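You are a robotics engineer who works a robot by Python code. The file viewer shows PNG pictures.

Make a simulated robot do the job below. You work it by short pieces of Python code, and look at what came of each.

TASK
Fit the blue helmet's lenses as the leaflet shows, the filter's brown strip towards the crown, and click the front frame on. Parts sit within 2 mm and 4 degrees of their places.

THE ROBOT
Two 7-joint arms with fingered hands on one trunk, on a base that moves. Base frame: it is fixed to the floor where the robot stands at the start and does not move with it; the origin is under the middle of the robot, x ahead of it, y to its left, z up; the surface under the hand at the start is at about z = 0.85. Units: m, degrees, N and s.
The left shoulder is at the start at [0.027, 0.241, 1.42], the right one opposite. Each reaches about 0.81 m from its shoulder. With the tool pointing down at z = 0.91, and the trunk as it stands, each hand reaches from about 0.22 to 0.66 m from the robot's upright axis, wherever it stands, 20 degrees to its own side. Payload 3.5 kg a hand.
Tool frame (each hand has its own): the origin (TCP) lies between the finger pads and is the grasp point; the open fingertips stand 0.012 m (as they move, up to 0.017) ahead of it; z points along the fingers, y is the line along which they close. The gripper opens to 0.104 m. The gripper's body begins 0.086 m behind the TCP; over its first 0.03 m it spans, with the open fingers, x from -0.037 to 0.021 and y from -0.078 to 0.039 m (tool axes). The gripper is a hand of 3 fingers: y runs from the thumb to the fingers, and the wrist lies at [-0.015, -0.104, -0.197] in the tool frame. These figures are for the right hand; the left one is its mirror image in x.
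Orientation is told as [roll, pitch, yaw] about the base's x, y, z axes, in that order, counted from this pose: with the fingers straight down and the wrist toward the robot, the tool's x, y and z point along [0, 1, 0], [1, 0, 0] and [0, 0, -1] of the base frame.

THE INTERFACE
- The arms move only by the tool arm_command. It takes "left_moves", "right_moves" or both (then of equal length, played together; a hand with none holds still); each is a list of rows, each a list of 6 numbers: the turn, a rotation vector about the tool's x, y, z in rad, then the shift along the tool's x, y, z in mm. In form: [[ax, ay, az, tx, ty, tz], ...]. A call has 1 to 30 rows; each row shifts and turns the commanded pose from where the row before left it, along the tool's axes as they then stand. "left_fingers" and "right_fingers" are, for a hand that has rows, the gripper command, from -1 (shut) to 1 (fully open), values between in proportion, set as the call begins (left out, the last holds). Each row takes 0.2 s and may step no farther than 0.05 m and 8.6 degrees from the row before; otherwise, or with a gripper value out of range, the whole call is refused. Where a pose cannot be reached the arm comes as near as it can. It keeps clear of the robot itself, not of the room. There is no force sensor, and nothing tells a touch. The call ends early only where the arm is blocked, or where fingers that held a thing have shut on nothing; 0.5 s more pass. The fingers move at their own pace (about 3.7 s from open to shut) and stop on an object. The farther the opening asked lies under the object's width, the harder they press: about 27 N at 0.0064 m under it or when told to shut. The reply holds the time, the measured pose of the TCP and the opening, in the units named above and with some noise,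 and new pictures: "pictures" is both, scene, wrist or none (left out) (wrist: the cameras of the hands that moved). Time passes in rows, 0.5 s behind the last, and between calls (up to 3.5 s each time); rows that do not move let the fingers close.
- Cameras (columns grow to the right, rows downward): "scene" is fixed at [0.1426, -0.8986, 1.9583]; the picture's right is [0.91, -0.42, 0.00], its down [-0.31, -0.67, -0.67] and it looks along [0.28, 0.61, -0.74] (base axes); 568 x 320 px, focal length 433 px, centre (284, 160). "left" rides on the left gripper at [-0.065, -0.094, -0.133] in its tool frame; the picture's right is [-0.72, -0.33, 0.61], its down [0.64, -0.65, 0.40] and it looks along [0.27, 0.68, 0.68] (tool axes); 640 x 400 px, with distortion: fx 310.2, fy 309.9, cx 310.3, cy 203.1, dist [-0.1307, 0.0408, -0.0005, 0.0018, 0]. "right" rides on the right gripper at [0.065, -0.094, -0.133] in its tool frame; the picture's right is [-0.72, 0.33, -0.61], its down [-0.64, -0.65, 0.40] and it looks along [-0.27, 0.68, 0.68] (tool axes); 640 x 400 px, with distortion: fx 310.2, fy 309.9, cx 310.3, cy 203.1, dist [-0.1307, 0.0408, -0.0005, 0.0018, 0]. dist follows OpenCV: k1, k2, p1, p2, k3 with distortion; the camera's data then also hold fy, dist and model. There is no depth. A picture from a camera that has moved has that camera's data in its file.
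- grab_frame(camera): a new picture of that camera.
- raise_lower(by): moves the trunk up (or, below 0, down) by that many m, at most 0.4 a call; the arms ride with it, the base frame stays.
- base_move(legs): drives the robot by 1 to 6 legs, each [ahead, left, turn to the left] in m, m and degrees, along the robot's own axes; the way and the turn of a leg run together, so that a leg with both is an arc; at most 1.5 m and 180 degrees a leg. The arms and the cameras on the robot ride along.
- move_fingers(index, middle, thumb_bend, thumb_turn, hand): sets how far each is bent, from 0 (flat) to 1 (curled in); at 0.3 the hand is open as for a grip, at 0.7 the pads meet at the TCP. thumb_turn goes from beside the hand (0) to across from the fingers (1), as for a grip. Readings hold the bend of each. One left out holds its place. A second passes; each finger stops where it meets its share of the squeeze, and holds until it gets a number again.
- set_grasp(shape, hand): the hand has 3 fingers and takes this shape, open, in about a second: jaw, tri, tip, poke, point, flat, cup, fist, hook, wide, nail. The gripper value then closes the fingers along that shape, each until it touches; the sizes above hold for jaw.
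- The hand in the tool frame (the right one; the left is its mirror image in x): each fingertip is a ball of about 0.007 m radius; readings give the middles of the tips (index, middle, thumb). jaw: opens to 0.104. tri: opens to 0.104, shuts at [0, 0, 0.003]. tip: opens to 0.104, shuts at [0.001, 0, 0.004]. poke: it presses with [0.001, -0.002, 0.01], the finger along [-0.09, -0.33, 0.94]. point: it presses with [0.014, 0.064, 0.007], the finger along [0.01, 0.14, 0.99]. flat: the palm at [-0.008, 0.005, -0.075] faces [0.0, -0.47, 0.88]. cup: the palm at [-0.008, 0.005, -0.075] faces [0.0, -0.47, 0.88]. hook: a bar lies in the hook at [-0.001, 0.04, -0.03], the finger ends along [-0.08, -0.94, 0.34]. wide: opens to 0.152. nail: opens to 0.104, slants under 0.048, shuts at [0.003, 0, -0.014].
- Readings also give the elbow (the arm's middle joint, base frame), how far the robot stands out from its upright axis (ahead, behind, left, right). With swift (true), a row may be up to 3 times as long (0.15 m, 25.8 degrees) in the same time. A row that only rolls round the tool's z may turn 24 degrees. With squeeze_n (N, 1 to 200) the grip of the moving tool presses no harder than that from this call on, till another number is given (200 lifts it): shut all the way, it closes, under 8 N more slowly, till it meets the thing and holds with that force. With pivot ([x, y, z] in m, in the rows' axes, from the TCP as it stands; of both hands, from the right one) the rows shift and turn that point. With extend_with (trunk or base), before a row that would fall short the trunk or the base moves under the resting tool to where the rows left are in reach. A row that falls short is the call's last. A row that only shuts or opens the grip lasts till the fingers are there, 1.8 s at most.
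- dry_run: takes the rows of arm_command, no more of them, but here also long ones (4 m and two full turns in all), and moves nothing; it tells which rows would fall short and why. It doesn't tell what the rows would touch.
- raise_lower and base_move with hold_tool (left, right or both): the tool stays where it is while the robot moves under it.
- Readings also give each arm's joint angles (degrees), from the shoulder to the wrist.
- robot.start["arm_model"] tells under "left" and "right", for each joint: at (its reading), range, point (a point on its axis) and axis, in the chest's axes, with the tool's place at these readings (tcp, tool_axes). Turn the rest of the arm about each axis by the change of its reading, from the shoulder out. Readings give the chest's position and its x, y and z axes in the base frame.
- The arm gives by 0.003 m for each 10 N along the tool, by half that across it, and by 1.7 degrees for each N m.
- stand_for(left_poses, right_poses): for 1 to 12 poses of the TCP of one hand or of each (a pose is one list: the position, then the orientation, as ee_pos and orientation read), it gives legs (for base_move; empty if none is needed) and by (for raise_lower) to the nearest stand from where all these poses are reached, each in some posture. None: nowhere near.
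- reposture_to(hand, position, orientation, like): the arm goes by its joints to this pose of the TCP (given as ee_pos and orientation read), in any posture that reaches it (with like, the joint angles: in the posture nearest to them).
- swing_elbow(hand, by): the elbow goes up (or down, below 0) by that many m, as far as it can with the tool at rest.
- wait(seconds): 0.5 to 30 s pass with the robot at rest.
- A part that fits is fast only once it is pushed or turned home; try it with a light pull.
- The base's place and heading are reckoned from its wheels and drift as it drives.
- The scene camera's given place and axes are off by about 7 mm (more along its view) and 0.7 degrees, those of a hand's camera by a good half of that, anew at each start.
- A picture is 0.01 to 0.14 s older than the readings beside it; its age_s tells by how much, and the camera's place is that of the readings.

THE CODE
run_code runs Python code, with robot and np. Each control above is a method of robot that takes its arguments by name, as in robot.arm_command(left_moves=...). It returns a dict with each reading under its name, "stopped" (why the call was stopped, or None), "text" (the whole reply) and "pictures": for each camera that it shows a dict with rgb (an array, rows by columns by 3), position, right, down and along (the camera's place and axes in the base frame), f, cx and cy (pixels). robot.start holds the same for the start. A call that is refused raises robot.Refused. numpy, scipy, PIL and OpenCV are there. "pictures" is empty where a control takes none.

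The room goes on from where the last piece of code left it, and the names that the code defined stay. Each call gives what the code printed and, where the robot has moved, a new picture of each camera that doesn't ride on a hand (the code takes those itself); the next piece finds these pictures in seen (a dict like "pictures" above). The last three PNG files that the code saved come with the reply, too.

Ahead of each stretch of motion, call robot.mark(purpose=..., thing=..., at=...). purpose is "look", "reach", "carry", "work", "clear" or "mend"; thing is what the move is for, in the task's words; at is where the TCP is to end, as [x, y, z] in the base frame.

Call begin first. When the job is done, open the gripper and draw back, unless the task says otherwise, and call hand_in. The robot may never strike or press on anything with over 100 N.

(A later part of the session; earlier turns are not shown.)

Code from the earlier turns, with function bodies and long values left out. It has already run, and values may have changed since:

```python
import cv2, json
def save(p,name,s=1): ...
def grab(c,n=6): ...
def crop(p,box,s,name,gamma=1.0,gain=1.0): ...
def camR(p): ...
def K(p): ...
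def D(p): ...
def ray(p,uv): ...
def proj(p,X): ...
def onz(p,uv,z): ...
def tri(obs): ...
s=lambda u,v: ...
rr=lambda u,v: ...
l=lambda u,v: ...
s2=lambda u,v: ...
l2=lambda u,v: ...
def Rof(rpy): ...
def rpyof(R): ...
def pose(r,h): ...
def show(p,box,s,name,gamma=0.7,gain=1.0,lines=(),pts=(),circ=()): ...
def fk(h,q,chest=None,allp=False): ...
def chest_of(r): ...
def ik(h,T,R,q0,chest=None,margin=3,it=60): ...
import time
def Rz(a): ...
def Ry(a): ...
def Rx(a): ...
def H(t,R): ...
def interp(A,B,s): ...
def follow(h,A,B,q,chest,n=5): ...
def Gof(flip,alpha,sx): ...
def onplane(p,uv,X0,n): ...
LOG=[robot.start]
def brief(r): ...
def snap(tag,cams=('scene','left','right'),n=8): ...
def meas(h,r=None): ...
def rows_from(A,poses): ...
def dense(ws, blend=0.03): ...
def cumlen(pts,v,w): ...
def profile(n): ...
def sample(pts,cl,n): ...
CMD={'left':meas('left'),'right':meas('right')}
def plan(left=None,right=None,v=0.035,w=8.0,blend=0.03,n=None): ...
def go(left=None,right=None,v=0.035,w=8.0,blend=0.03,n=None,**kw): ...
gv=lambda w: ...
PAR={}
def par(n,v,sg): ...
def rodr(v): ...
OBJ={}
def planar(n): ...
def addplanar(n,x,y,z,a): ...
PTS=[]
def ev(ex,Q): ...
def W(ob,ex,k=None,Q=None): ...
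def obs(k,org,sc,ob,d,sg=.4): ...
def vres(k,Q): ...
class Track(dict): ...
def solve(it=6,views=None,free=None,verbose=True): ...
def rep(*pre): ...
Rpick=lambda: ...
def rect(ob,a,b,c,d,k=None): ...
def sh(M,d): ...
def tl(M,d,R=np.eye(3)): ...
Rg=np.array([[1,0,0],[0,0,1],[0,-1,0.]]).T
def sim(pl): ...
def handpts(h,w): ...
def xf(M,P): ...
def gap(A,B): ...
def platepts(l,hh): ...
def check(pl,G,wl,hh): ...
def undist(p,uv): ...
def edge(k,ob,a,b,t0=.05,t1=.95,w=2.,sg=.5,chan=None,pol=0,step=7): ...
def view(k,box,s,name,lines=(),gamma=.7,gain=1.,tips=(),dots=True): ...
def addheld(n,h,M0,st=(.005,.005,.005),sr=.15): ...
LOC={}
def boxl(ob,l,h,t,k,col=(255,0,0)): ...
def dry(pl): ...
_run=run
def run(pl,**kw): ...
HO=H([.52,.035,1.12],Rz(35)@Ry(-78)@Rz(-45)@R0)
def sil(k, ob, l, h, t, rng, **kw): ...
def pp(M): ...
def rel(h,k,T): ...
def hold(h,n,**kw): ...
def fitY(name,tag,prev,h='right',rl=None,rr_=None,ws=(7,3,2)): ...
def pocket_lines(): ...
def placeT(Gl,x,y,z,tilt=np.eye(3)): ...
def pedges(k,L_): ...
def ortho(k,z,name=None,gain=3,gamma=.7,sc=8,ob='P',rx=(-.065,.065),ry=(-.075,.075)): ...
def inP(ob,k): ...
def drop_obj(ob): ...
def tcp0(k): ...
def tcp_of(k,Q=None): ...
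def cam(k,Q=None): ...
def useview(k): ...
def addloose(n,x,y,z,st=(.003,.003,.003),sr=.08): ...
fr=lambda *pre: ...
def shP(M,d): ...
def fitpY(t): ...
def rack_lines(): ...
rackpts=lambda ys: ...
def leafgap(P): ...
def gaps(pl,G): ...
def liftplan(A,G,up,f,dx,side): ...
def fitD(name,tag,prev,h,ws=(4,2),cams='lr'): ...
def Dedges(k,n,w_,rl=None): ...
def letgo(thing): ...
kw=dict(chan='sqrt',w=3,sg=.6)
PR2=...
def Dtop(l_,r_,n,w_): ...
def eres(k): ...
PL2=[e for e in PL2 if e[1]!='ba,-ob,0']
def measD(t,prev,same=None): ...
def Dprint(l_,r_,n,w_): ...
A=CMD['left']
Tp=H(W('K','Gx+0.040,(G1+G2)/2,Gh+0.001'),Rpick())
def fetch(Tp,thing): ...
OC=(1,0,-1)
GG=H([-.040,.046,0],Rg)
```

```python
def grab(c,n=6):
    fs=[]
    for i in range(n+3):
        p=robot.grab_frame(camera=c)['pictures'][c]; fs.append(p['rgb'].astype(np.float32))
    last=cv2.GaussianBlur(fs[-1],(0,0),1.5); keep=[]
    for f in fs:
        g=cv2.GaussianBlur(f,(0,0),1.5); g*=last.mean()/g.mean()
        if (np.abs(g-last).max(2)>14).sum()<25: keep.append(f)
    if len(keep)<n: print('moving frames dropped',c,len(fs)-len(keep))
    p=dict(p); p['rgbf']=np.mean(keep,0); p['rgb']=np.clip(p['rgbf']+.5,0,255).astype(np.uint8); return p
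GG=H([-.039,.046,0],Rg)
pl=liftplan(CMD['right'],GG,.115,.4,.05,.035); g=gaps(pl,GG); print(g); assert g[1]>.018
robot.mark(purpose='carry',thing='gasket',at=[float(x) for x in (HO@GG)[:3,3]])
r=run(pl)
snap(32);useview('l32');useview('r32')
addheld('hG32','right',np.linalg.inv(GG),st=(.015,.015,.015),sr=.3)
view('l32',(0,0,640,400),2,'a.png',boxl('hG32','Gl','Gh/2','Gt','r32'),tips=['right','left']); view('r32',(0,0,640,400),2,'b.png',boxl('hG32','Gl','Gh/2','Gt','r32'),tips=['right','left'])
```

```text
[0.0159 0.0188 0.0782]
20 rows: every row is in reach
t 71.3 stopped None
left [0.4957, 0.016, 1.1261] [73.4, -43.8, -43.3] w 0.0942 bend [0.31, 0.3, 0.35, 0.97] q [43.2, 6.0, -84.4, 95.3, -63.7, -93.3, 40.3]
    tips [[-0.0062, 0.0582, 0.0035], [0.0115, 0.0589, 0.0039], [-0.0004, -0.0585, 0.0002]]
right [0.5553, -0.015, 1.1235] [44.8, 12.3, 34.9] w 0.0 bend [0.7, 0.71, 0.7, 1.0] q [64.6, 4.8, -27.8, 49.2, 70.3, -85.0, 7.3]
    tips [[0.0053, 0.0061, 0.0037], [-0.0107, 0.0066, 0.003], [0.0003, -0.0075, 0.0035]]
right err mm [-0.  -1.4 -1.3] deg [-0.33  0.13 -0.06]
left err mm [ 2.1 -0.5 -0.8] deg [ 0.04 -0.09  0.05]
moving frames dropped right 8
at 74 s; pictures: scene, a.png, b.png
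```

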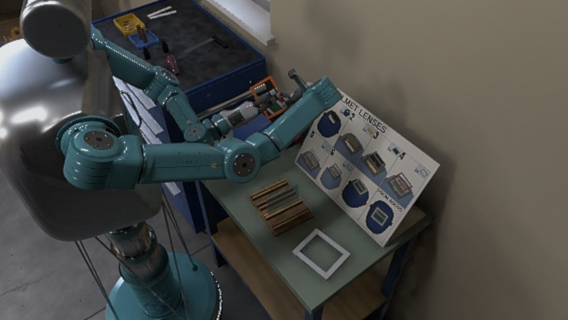

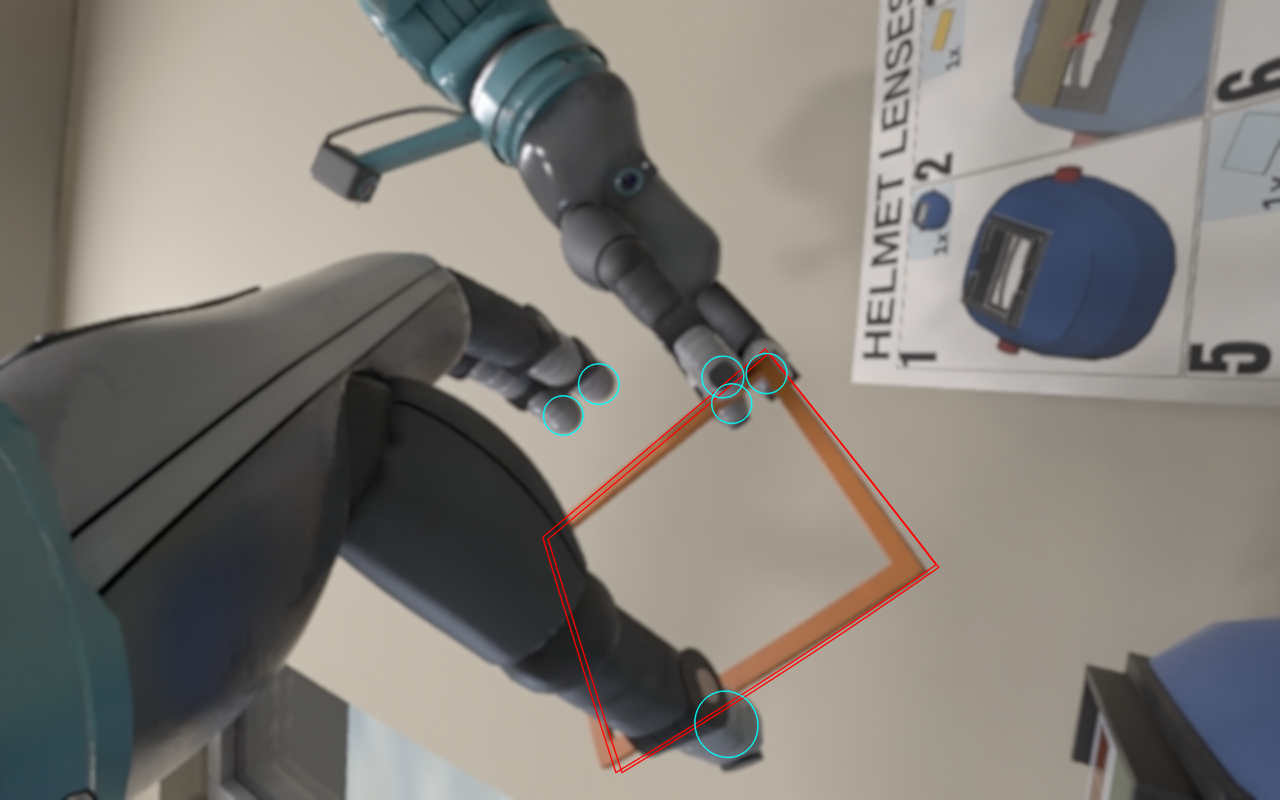

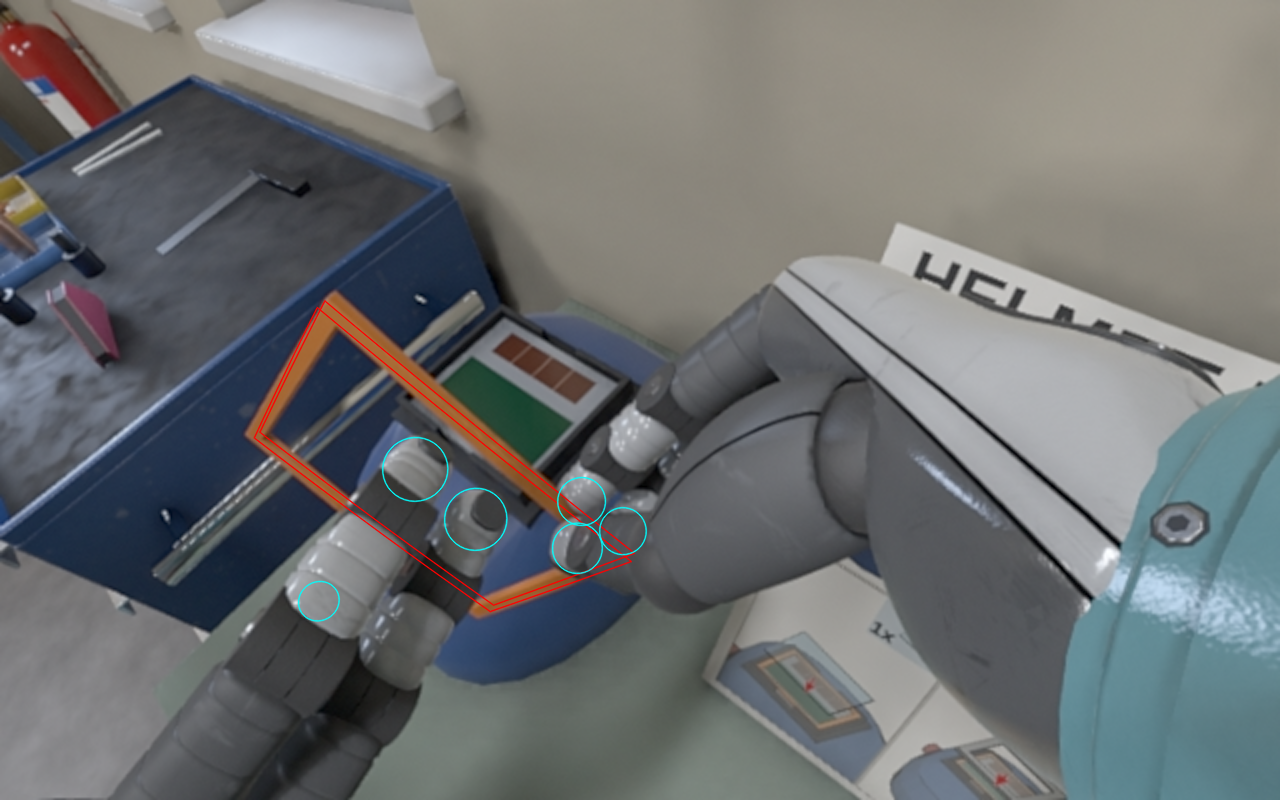

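```python
def inner(k,ob,rng,w_):
    p=cam(k); c=(np.linalg.inv(OBJ[ob](PAR,k))@np.r_[p['position'],1])[:3]; Lv,Hv=PAR['Gl']-PAR['Gw'],PAR['Gh']/2-PAR['Gw']; l,h='(Gl-Gw)','(Gh/2-Gw)'
    for side,(t0,t1) in rng.items():
        vis={'+y':c[1]<Hv,'-y':c[1]>-Hv,'+x':c[0]<Lv,'-x':c[0]>-Lv}[side]; z='Gt' if vis else '-Gt'; sg_='' if side[0]=='+' else '-'
        a,b=((f'-{l},{sg_}{h},{z}',f'{l},{sg_}{h},{z}') if side[1]=='y' else (f'{sg_}{l},-{h},{z}',f'{sg_}{l},{h},{z}'))
        edge(k,ob,a,b,t0,t1,w=w_,chan=OC,pol={'+y':1,'-y':-1,'+x':-1,'-x':1}[side])
def outer(k,ob,rng,w_,l='Gl',h='Gh/2',t='Gt',chan=OC):
    for side,rs in rng.items(): sil(k,ob,l,h,t,{side:rs},w=w_,chan=chan,pol={'+y':-1,'-y':1,'+x':1,'-x':-1}[side])
def fitG(name,tag,prev,h,ol,il,orr,ir,ws=(8,4,2)):
    addheld(name,h,prev,st=(.01,.01,.01),sr=.3); l_,r_=f'l{tag}',f'r{tag}'; ks=[l_]+([r_] if orr else [])
    for w_ in ws:
        outer(l_,name,ol,w_); inner(l_,name,il,w_)
        if orr: outer(r_,name,orr,w_); inner(r_,name,ir,w_)
        solve(6,views=ks,free=fr(name+'_','v_'),verbose=w_==ws[-1])
GA=({'-y':[(.03,.55)],'-x':[(.05,.75)],'+y':[(.3,.8)],'+x':[(.02,.15)]},{'-y':(.03,.55),'-x':(.05,.8),'+y':(.3,.8)},{'+y':[(.35,.97)],'-y':[(.7,.97)],'+x':[(.05,.95)],'-x':[(.03,.5)]},{'+y':(.35,.97),'+x':(.05,.95),'-y':(.7,.95)})
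fitG('hG32',32,np.linalg.inv(GG),'right',*GA); rep('hG32')
snap(33,('left','right'));useview('l33');useview('r33')
fitG('hG33',33,LOC['hG32'](),'right',*GA); rep('hG33')
Mo=OBJ['hG33'](PAR,'r33'); X=np.linalg.inv(tcp_of('l33'))@Mo; print(pp(X))
print('right tips',[(np.linalg.inv(LOC['hG33']())@np.r_[x,1])[:3] for x in LOG[-1]['right_fingertips']])
view('l33',(260,160,490,400),4,'a.png',boxl('hG33','Gl','Gh/2','Gt','r33')); view('r33',(110,120,360,330),4,'b.png',boxl('hG33','Gl','Gh/2','Gt','r33'))
```

```text
{'l32': 2.71, 'r32': 1.16}
hG32_0=1.3±0.1  hG32_1=2.0±0.4  hG32_2=-1.6±0.2  hG32_3=52.7±2.3  hG32_4=-19.6±2.9  hG32_5=35.3±2.2
moving frames dropped right 10
{'l33': 2.94, 'r33': 1.35}
hG33_0=-0.6±0.1  hG33_1=-1.0±0.4  hG33_2=-0.2±0.2  hG33_3=-21.8±2.2  hG33_4=17.1±2.9  hG33_5=-15.3±2.3
[ 1.1  1.1 31.1] mm [ 1.93 -0.47  1.09] deg
right tips [array([-0.0336,  0.0422,  0.0067]), array([-0.0495,  0.0433,  0.0073]), array([-0.0386,  0.0421, -0.0068])]
at 78 s; pictures: a.png, b.png
```

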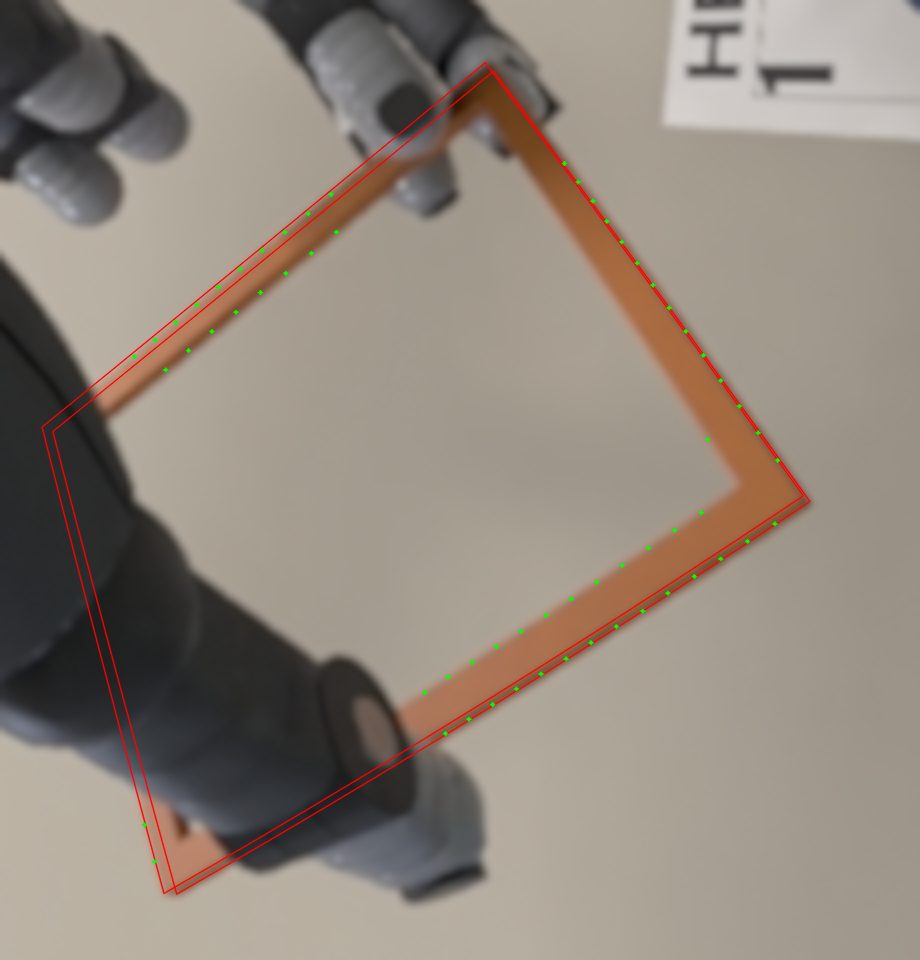

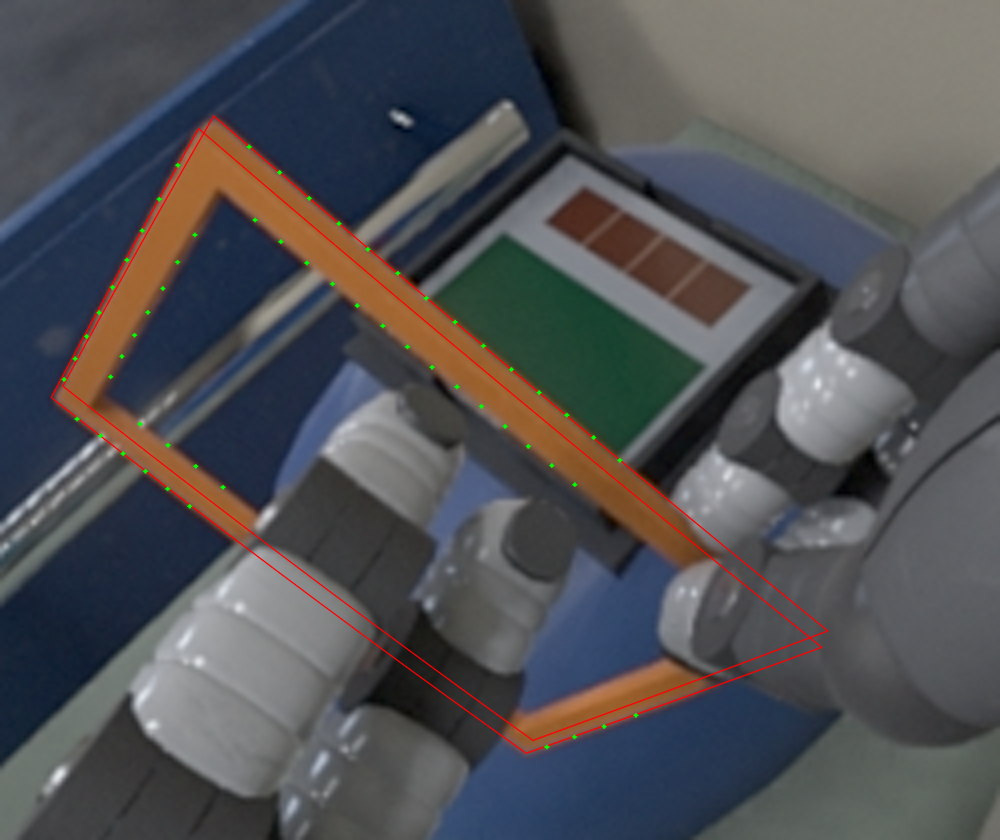

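```python
PTS[:]=[x for x in PTS if 'Gw' not in x[2]]
for _ in range(2):
    solve(6,views=['l33','r33','l32','r32'],free=fr('hG3','v_','Gw'))
    for t in (32,33):
        outer(f'l{t}',f'hG{t}',GA[0],3); inner(f'l{t}',f'hG{t}',GA[1],3); outer(f'r{t}',f'hG{t}',GA[2],3); inner(f'r{t}',f'hG{t}',GA[3],3)
solve(6,views=['l33','r33','l32','r32'],free=fr('hG3','v_','Gw')); rep('Gw')
for t in (32,33): print(pp(np.linalg.inv(tcp_of(f'l{t}'))@OBJ[f'hG{t}'](PAR,f'r{t}')))
fs=[robot.grab_frame(camera='right')['pictures']['right'] for i in range(14)]
for p in fs:
    a=p['rgb'].astype(float); m=np.clip((a[...,0]-a[...,2]-20)/40,0,1)
    c=lambda sl,ax:(lambda s_:(s_*np.arange(len(s_))).sum()/s_.sum())(m[sl].sum(ax))
    print(round(c(np.s_[140:185,178:186],1),2),round(c(np.s_[195:200,120:160],0),2),end=' | ')
```

```text
{'l33': 0.85, 'r33': 1.3, 'l32': 0.78, 'r32': 1.15}
{'l33': 0.72, 'r33': 1.52, 'l32': 0.68, 'r32': 1.34}
{'l33': 0.73, 'r33': 1.53, 'l32': 0.68, 'r32': 1.34}
Gw=5.6±0.0
[ 0.6  0.6 30.3] mm [ 2.59 -1.08  1.63] deg
[ 1.1  1.4 31.8] mm [ 1.94 -0.58  1.15] deg
33.58 19.86 | 33.59 19.85 | 33.58 19.85 | 33.57 19.88 | 33.59 19.85 | 33.57 19.87 | 33.57 19.88 | 33.59 19.87 | 33.57 19.88 | 33.57 19.86 | 33.58 19.86 | 33.58 19.85 | 33.58 19.86 | 33.58 19.86 |
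at 81 s; pictures: none, as the robot has not moved
```

```python
t0=time.time();o=[]
while time.time()-t0<4.2:
    p=robot.grab_frame(camera='right')['pictures']['right']
    a=p['rgb'].astype(float); m=np.clip((a[...,0]-a[...,2]-20)/40,0,1)
    c=lambda sl,ax:(lambda s_:(s_*np.arange(len(s_))).sum()/s_.sum())(m[sl].sum(ax))
    o.append((round(time.time()-t0,1),round(float(c(np.s_[140:185,178:186],1)),1),round(float(c(np.s_[195:200,120:160],0)),1)))
print(o)
snap(34,('left','right'));useview('l34');useview('r34')
fitG('hG34',34,LOC['hG33'](),'right',*GA); eres('l34');eres('r34')
Mo=OBJ['hG34'](PAR,'r34'); X=np.linalg.inv(tcp_of('l34'))@Mo; print(pp(X))
print('right tips',[(np.linalg.inv(LOC['hG34']())@np.r_[x,1])[:3] for x in LOG[-1]['right_fingertips']])
```

```text
[(4.0, 33.6, 19.9), (5.2, 33.6, 19.9)]
{'l34': 0.68, 'r34': 1.38}
l34 ('hG34', '[(-Gl,-Gh/2,Gt),(Gl,-Gh/2,Gt)]') [0.4 0.7 0.7 0.4 0.3 0.3 0.4 0.5 0.3 0.2 0.3 0.3 0.1 0.2]
l34 ('hG34', '[(-Gl,-Gh/2,Gt),(-Gl,Gh/2,Gt)]') [-0.  -0.  -0.  -0.  -0.1 -0.  -0.  -0.1 -0.2 -0.2 -0.2 -0.2 -0.4 -0.4]
l34 ('hG34', '[(-Gl,Gh/2,-Gt),(Gl,Gh/2,-Gt)]') [-0.4 -0.3 -0.3 -0.2 -0.2 -0.3 -0.2 -0.3 -0.3 -0.3]
l34 ('hG34', '[(Gl,-Gh/2,-Gt),(Gl,Gh/2,-Gt)]') [-0.2 -0.2]
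l34 ('hG34', '[(-(Gl-Gw),-(Gh/2-Gw),-Gt),((Gl-Gw),-(Gh/2-Gw),-Gt)]') [-0.3 -0.2 -0.3 -0.4 -0.4 -0.5 -0.4 -0.4 -0.4 -0.5 -0.5 -0.5 -0.4]
l34 ('hG34', '[(-(Gl-Gw),-(Gh/2-Gw),-Gt),(-(Gl-Gw),(Gh/2-Gw),-Gt)]') [-0.  -0.   0.1  0.1  0.1  0.2  0.2  0.1  0.2  0.2  0.2  0.2  0.4]
l34 ('hG34', '[(-(Gl-Gw),(Gh/2-Gw),Gt),((Gl-Gw),(Gh/2-Gw),Gt)]') [0.1 0.1 0.3 0.6 0.8 0.7 0.3 0.3 0.1]
r34 ('hG34', '[(-Gl,Gh/2,Gt),(Gl,Gh/2,Gt)]') [0.3 0.4 0.5 0.5 0.6 0.6 0.7 0.7 0.9 0.7 1.  1.1 1.1 1.2]
r34 ('hG34', '[(-Gl,-Gh/2,-Gt),(Gl,-Gh/2,-Gt)]') [-0.6 -0.5 -0.4 -0.2 -0.3 -0.4]
r34 ('hG34', '[(Gl,-Gh/2,-Gt),(Gl,Gh/2,-Gt)]') [-0.2 -0.1 -0.2 -0.1 -0.1 -0.1  0.   0.   0. ]
r34 ('hG34', '[(-Gl,-Gh/2,-Gt),(-Gl,Gh/2,-Gt)]') [-0.  -0.  -0.  -0.1]
r34 ('hG34', '[(-(Gl-Gw),(Gh/2-Gw),-Gt),((Gl-Gw),(Gh/2-Gw),-Gt)]') [-1.2 -1.2 -1.1 -0.9 -0.8 -0.8 -0.9 -0.9 -0.8 -0.9 -0.6 -0.8 -0.8 -0.7]
r34 ('hG34', '[((Gl-Gw),-(Gh/2-Gw),Gt),((Gl-Gw),(Gh/2-Gw),Gt)]') [0.1 0.3 0.1 0.  0.1 0.1 0.1 0.1]
r34 ('hG34', '[(-(Gl-Gw),-(Gh/2-Gw),Gt),((Gl-Gw),-(Gh/2-Gw),Gt)]') [1.1 1.1 1.2 1.  1.1]
[ 0.3  0.4 30.5] mm [1.24 0.2  0.79] deg
right tips [array([-0.0337,  0.0416,  0.007 ]), array([-0.0497,  0.0426,  0.0073]), array([-0.0386,  0.0416, -0.0066])]
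at 85 s; pictures: none, as the robot has not moved
```

```python
Mm=interp(interp(OBJ['hG32'](PAR,'r32'),OBJ['hG33'](PAR,'r33'),.5),Mo,1/3)
GRIP=H([.002,-.0003,.0013],Rx(2.0))
T=Mm@np.linalg.inv(GRIP)
robot.mark(purpose='reach',thing='gasket',at=[float(x) for x in T[:3,3]])
r=go(left=[rel('left','l34',T)],v=.012,w=6,left_fingers=gv(.102))
time.sleep(4)
snap(35,('left','right'),5);useview('l35');useview('r35')
PAR['Gw']=.006
GB=({'-y':[(.03,.4),(.8,.97)],'-x':[(.05,.7)],'+y':[(.28,.36),(.66,.72)],'+x':[(.02,.28)]},{'-y':(.03,.4),'-x':(.05,.8),'+y':(.3,.7)},{'+y':[(.83,.98)],'-y':[(.9,.98)],'+x':[(.05,.95)],'-x':[(.03,.5)]},{'+y':(.85,.97),'+x':(.05,.95)})
fitG('hG35',35,LOC['hG34'](),'right',*GB,ws=(5,3,2))
Mo=OBJ['hG35'](PAR,'r35'); X=np.linalg.inv(tcp_of('l35'))@Mo; print(pp(X))
print('left tips',[(np.linalg.inv(X)@np.r_[x,1])[:3] for x in LOG[-1]['left_fingertips']])
view('l35',(220,120,490,400),4,'a.png',boxl('hG35','Gl','Gh/2','Gt','r35'),tips=['left']); view('r35',(110,110,360,330),4,'b.png',boxl('hG35','Gl','Gh/2','Gt','r35'),tips=['left'])
```

```text
4 rows: every row is in reach
t 86.0 stopped None
left [0.5179, 0.0318, 1.1188] [73.1, -42.7, -43.5] w 0.0925 bend [0.33, 0.3, 0.36, 0.97] q [44.2, 8.5, -82.6, 93.7, -61.5, -89.3, 42.6]
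    tips [[-0.0057, 0.0563, 0.003], [0.0115, 0.0589, 0.0039], [0.0, -0.0579, 0.0014]]
right [0.5553, -0.0151, 1.1234] [44.8, 12.2, 34.9] w 0.0 bend [0.7, 0.71, 0.7, 1.0] q [64.6, 4.8, -27.8, 49.2, 70.3, -85.0, 7.2]
    tips [[0.0072, 0.0045, 0.0036], [-0.0107, 0.0066, 0.003], [0.0007, -0.0083, 0.0031]]
left err mm [-0.1  0.2 -1.5] deg [-0.05  0.02  0.3 ]
{'l35': 1.93, 'r35': 0.79}
[3.  0.9 0.2] mm [2.07 1.71 1.14] deg
left tips [array([-0.0077,  0.0556,  0.0005]), array([0.0095, 0.0579, 0.0018]), array([-0.0043, -0.0586,  0.0032])]
at 89 s; pictures: scene, a.png, b.png
```

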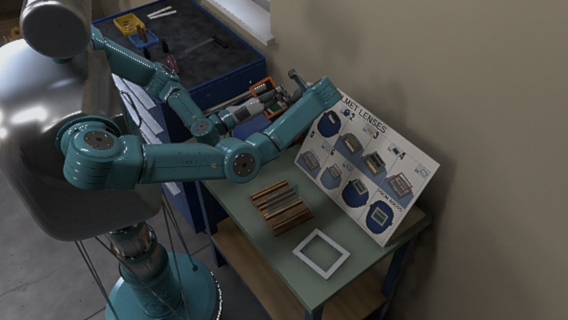

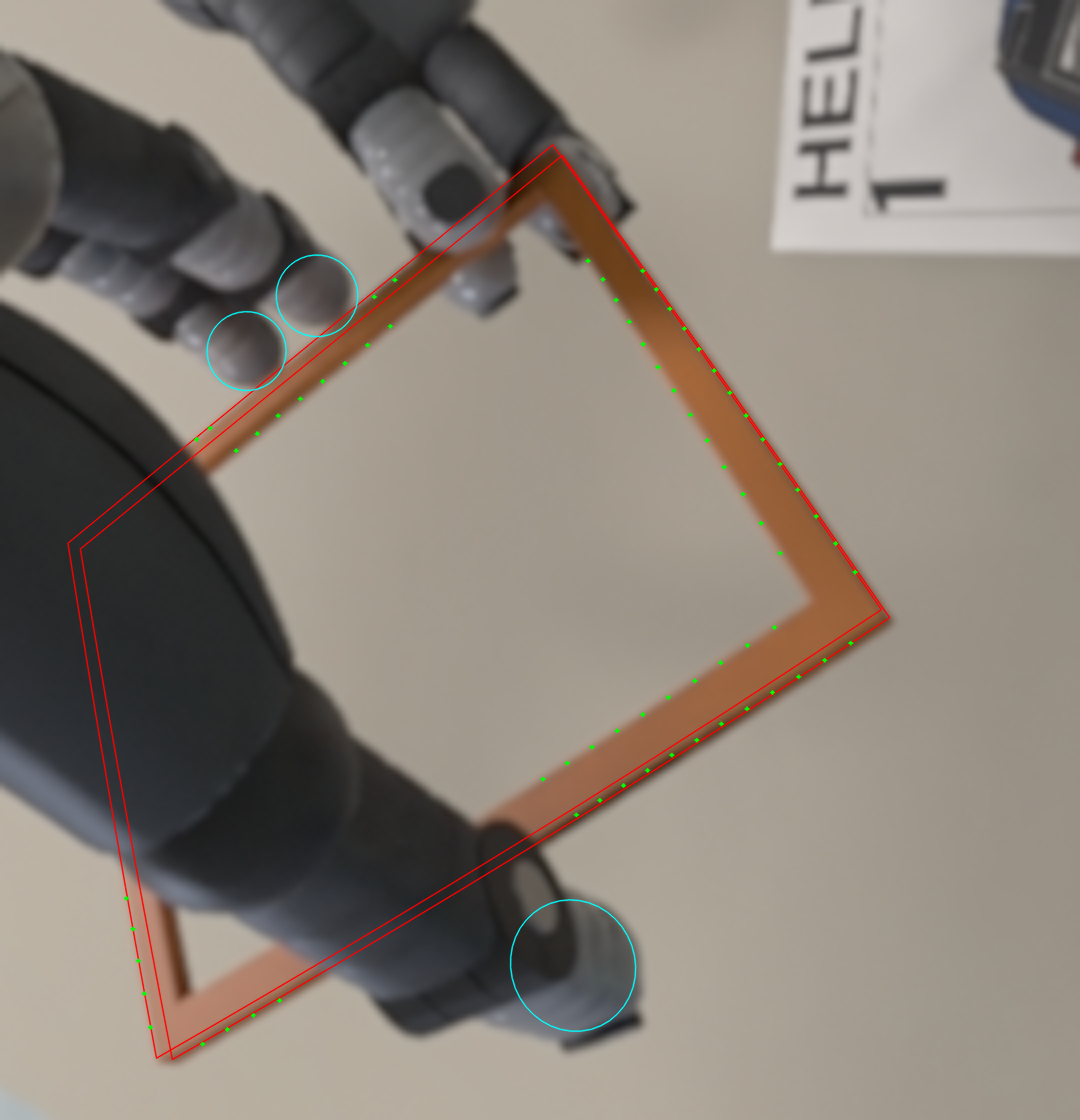

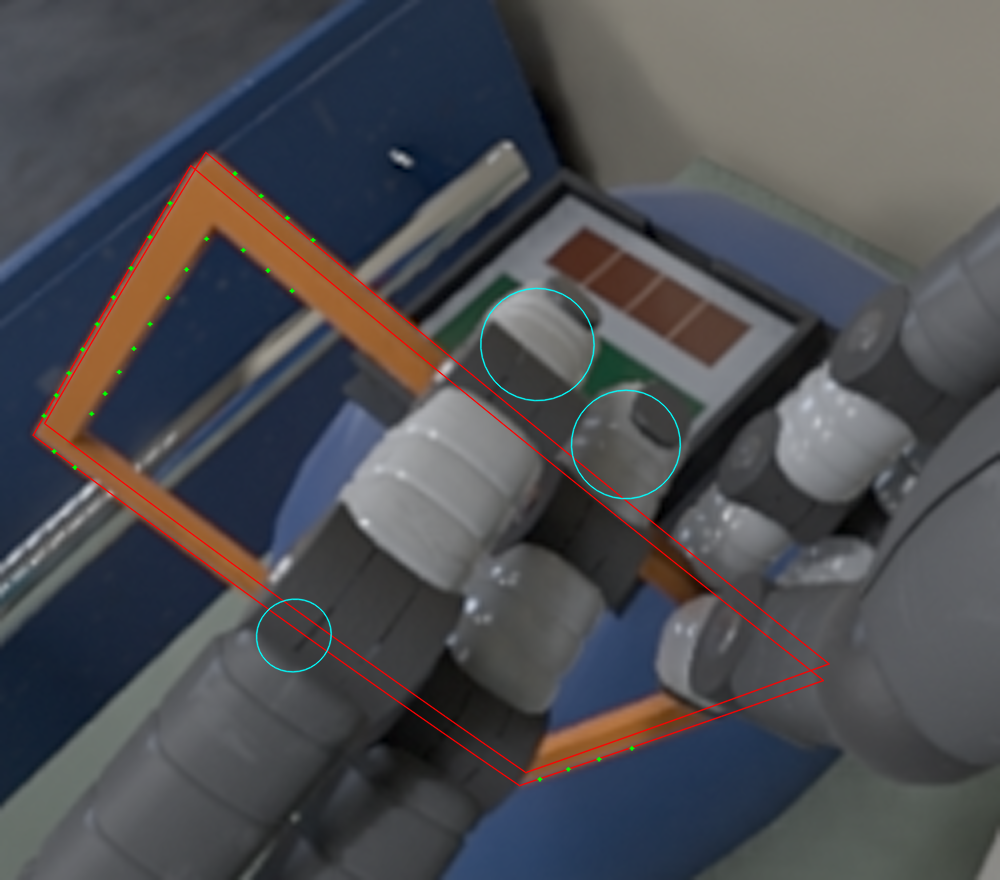

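```python
r=_run({'left':[tl(CMD['left'],[.0004,0,-.0004])]*6},left_fingers=gv(.079),squeeze_n=7)
time.sleep(4)
snap(36,('left','right'),5);useview('l36');useview('r36')
PAR['Gw']=.0057
fitG('hG36',36,LOC['hG35'](),'right',*GB,ws=(7,4,2))
Mo=OBJ['hG36'](PAR,'r36'); X=np.linalg.inv(tcp_of('l36'))@Mo; print(pp(X))
print('left tips',[(np.linalg.inv(X)@np.r_[x,1])[:3] for x in LOG[-1]['left_fingertips']])
view('l36',(220,120,490,400),4,'a.png',boxl('hG36','Gl','Gh/2','Gt','r36'),tips=['left']); view('r36',(110,110,360,330),4,'b.png',boxl('hG36','Gl','Gh/2','Gt','r36'),tips=['left'])
```

```text
t 93.4 stopped None
left [0.5177, 0.0319, 1.1188] [73.1, -42.7, -43.5] w 0.0815 bend [0.37, 0.36, 0.4, 0.98] q [44.2, 8.5, -82.6, 93.8, -61.5, -89.3, 42.6]
    tips [[-0.0069, 0.0501, 0.0045], [0.0116, 0.0511, 0.004], [0.0002, -0.0505, 0.0027]]
right [0.5554, -0.0152, 1.1236] [44.9, 12.2, 34.9] w 0.0 bend [0.7, 0.7, 0.7, 1.0] q [64.7, 4.8, -27.8, 49.1, 70.3, -85.0, 7.2]
    tips [[0.0072, 0.0045, 0.0036], [-0.0107, 0.0066, 0.003], [0.0007, -0.0083, 0.0031]]
left err mm [ 0.1  0.2 -1.8] deg [-0.05  0.02  0.3 ]
{'l36': 1.19, 'r36': 0.85}
[3.7 1.9 0.7] mm [2.41 0.87 2.07] deg
left tips [array([-0.0089,  0.0487,  0.0016]), array([0.0096, 0.049 , 0.0014]), array([-0.0054, -0.0521,  0.0041])]
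at 93 s; pictures: scene, a.png, b.png
```

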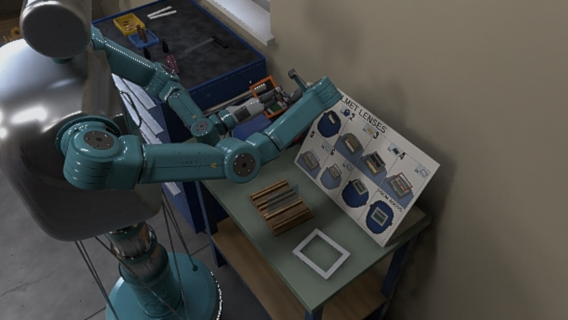

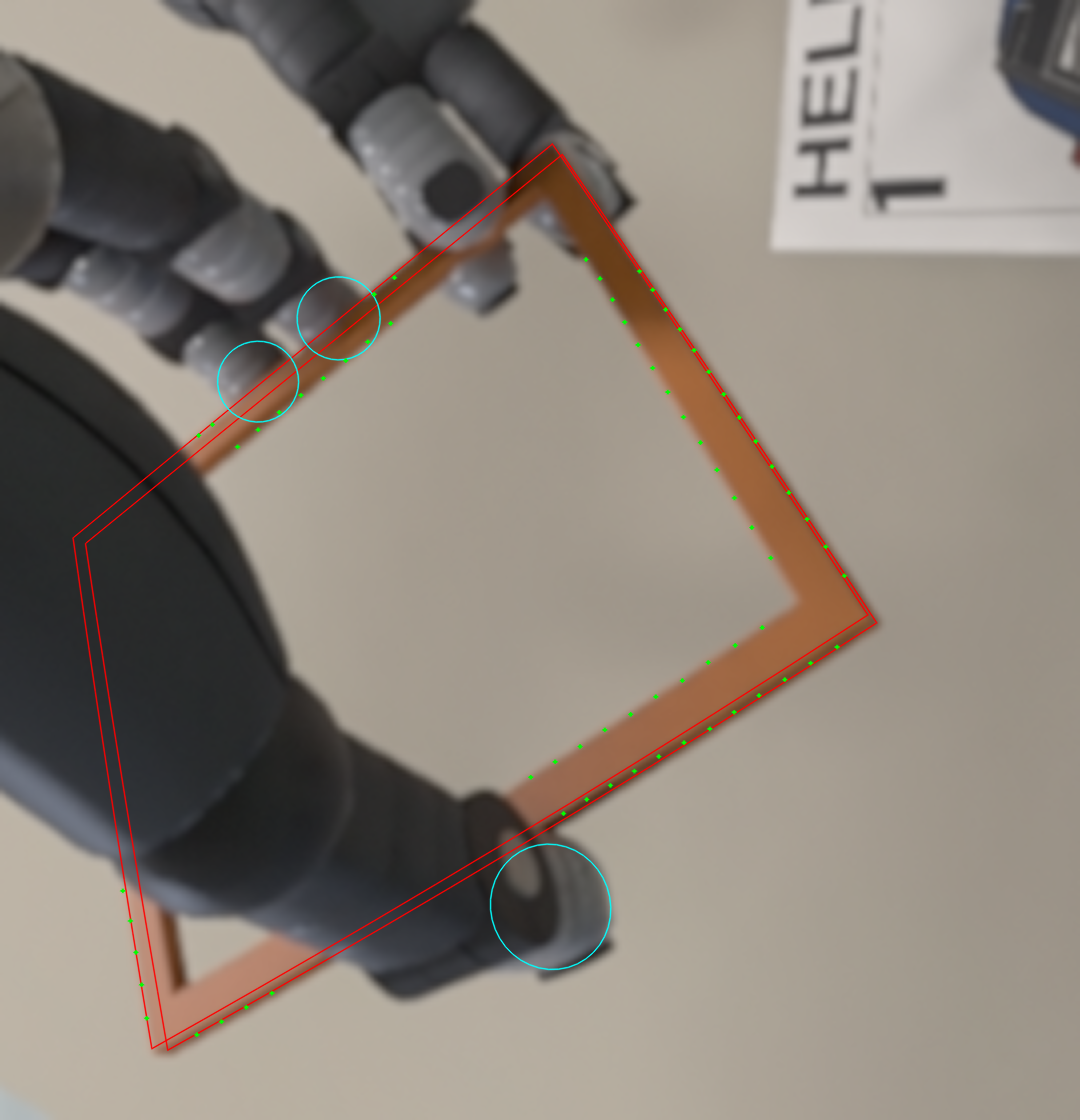

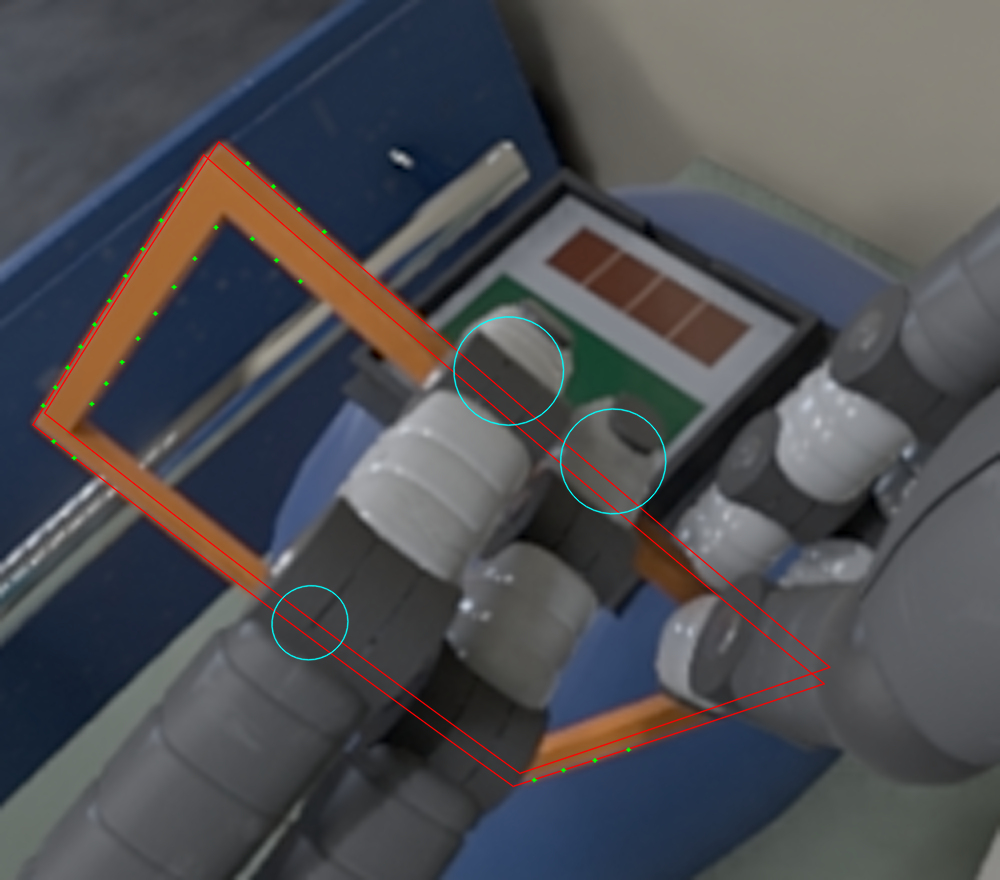

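```python
r=letgo('gasket')
snap(37,('left',),4);useview('l37')
GC=({'-y':[(.03,.4),(.8,.97)],'-x':[(.05,.9)],'+y':[(.03,.36),(.66,.72)],'+x':[(.02,.28)]},{'-y':(.03,.4),'-x':(.05,.9),'+y':(.03,.35),'+x':(.03,.2)})
fitG('gG37',37,X,'left',*GC,None,None,ws=(7,4,2)); Gl=LOC['gG37'](); print(pp(Gl))
assert abs(r['left_grip_width']-.0815)<.003 and np.linalg.norm(Gl[:3,3]-X[:3,3])<.005
def carry(Gl,thing,z,zend):
    T=placeT(Gl,0,0,z)
    pl=plan(left=[sh(T,[-.006,-.016,.06]),T],v=.025,w=7)
    g=min(gap(xf(a@Gl,platepts(.055,.045)),xf(CMD['right'],handpts('right',0.021))) for a in pl['left']); print(g); assert g>.006
    robot.mark(purpose='carry',thing=thing,at=[float(x) for x in placeT(Gl,0,0,zend)[:3,3]])
    return run(pl)
r=carry(Gl,'gasket',.033,.011)
snap(38);useview('l38');useview('r38')
fitG('gG38',38,Gl,'left',*GC,None,None,ws=(7,4,2)); Gl=LOC['gG38'](); print(pp(Gl),'in pocket',pp(inP('gG38','l38')))
view('l38',(200,110,510,400),4,'a.png',boxl('gG38','Gl','Gh/2','Gt','r38'),gamma=.55); view('r38',(170,100,360,290),6,'b.png',boxl('gG38','Gl','Gh/2','Gt','r38'),gamma=.55)
```

```text
7 rows: every row is in reach
t 96.2 stopped None
left [0.5178, 0.0318, 1.1188] [73.1, -42.7, -43.5] w 0.0812 bend [0.37, 0.36, 0.4, 0.99] q [44.2, 8.5, -82.6, 93.7, -61.5, -89.3, 42.6]
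    tips [[-0.0069, 0.0501, 0.0045], [0.0116, 0.0511, 0.004], [0.0002, -0.0505, 0.0027]]
right [0.5731, -0.0339, 1.1361] [44.9, 12.2, 34.9] w 0.022 bend [0.62, 0.62, 0.62, 1.0] q [69.9, 4.6, -26.8, 40.0, 71.3, -86.0, 2.3]
    tips [[0.0054, 0.0179, 0.0038], [-0.0116, 0.0176, 0.0046], [0.0002, -0.0193, 0.0029]]
right err mm [ 0.8 -1.1 -2.6] deg [-0.19  0.11 -0.08]
{'l37': 1.32}
[3.9 1.9 0.7] mm [2.2  0.33 1.59] deg
0.0179733315745259
17 rows: every row is in reach
t 100.1 stopped None
left [0.587, 0.1574, 1.0094] [0.0, -2.2, 14.2] w 0.0814 bend [0.37, 0.36, 0.4, 0.98] q [43.1, 12.9, -36.8, 84.1, 4.6, -83.5, 46.9]
    tips [[-0.0069, 0.0501, 0.0045], [0.0116, 0.0511, 0.004], [0.0002, -0.0505, 0.0027]]
right [0.5732, -0.0336, 1.1363] [44.9, 12.2, 34.9] w 0.022 bend [0.62, 0.62, 0.62, 1.0] q [69.9, 4.5, -26.8, 40.0, 71.3, -85.9, 2.3]
    tips [[0.0054, 0.0179, 0.0038], [-0.0116, 0.0176, 0.0046], [0.0002, -0.0193, 0.0029]]
left err mm [ 1.9 -0.1  0.9] deg [0.35 0.08 0.02]
{'l38': 0.91}
[ 3.1  0.3 -1.1] mm [ 3.16 -1.6   1.82] deg in pocket [ 0.2 -1.8 34.7] mm [-1.61  0.93 -0.23] deg
at 100 s; pictures: scene, a.png, b.png
```

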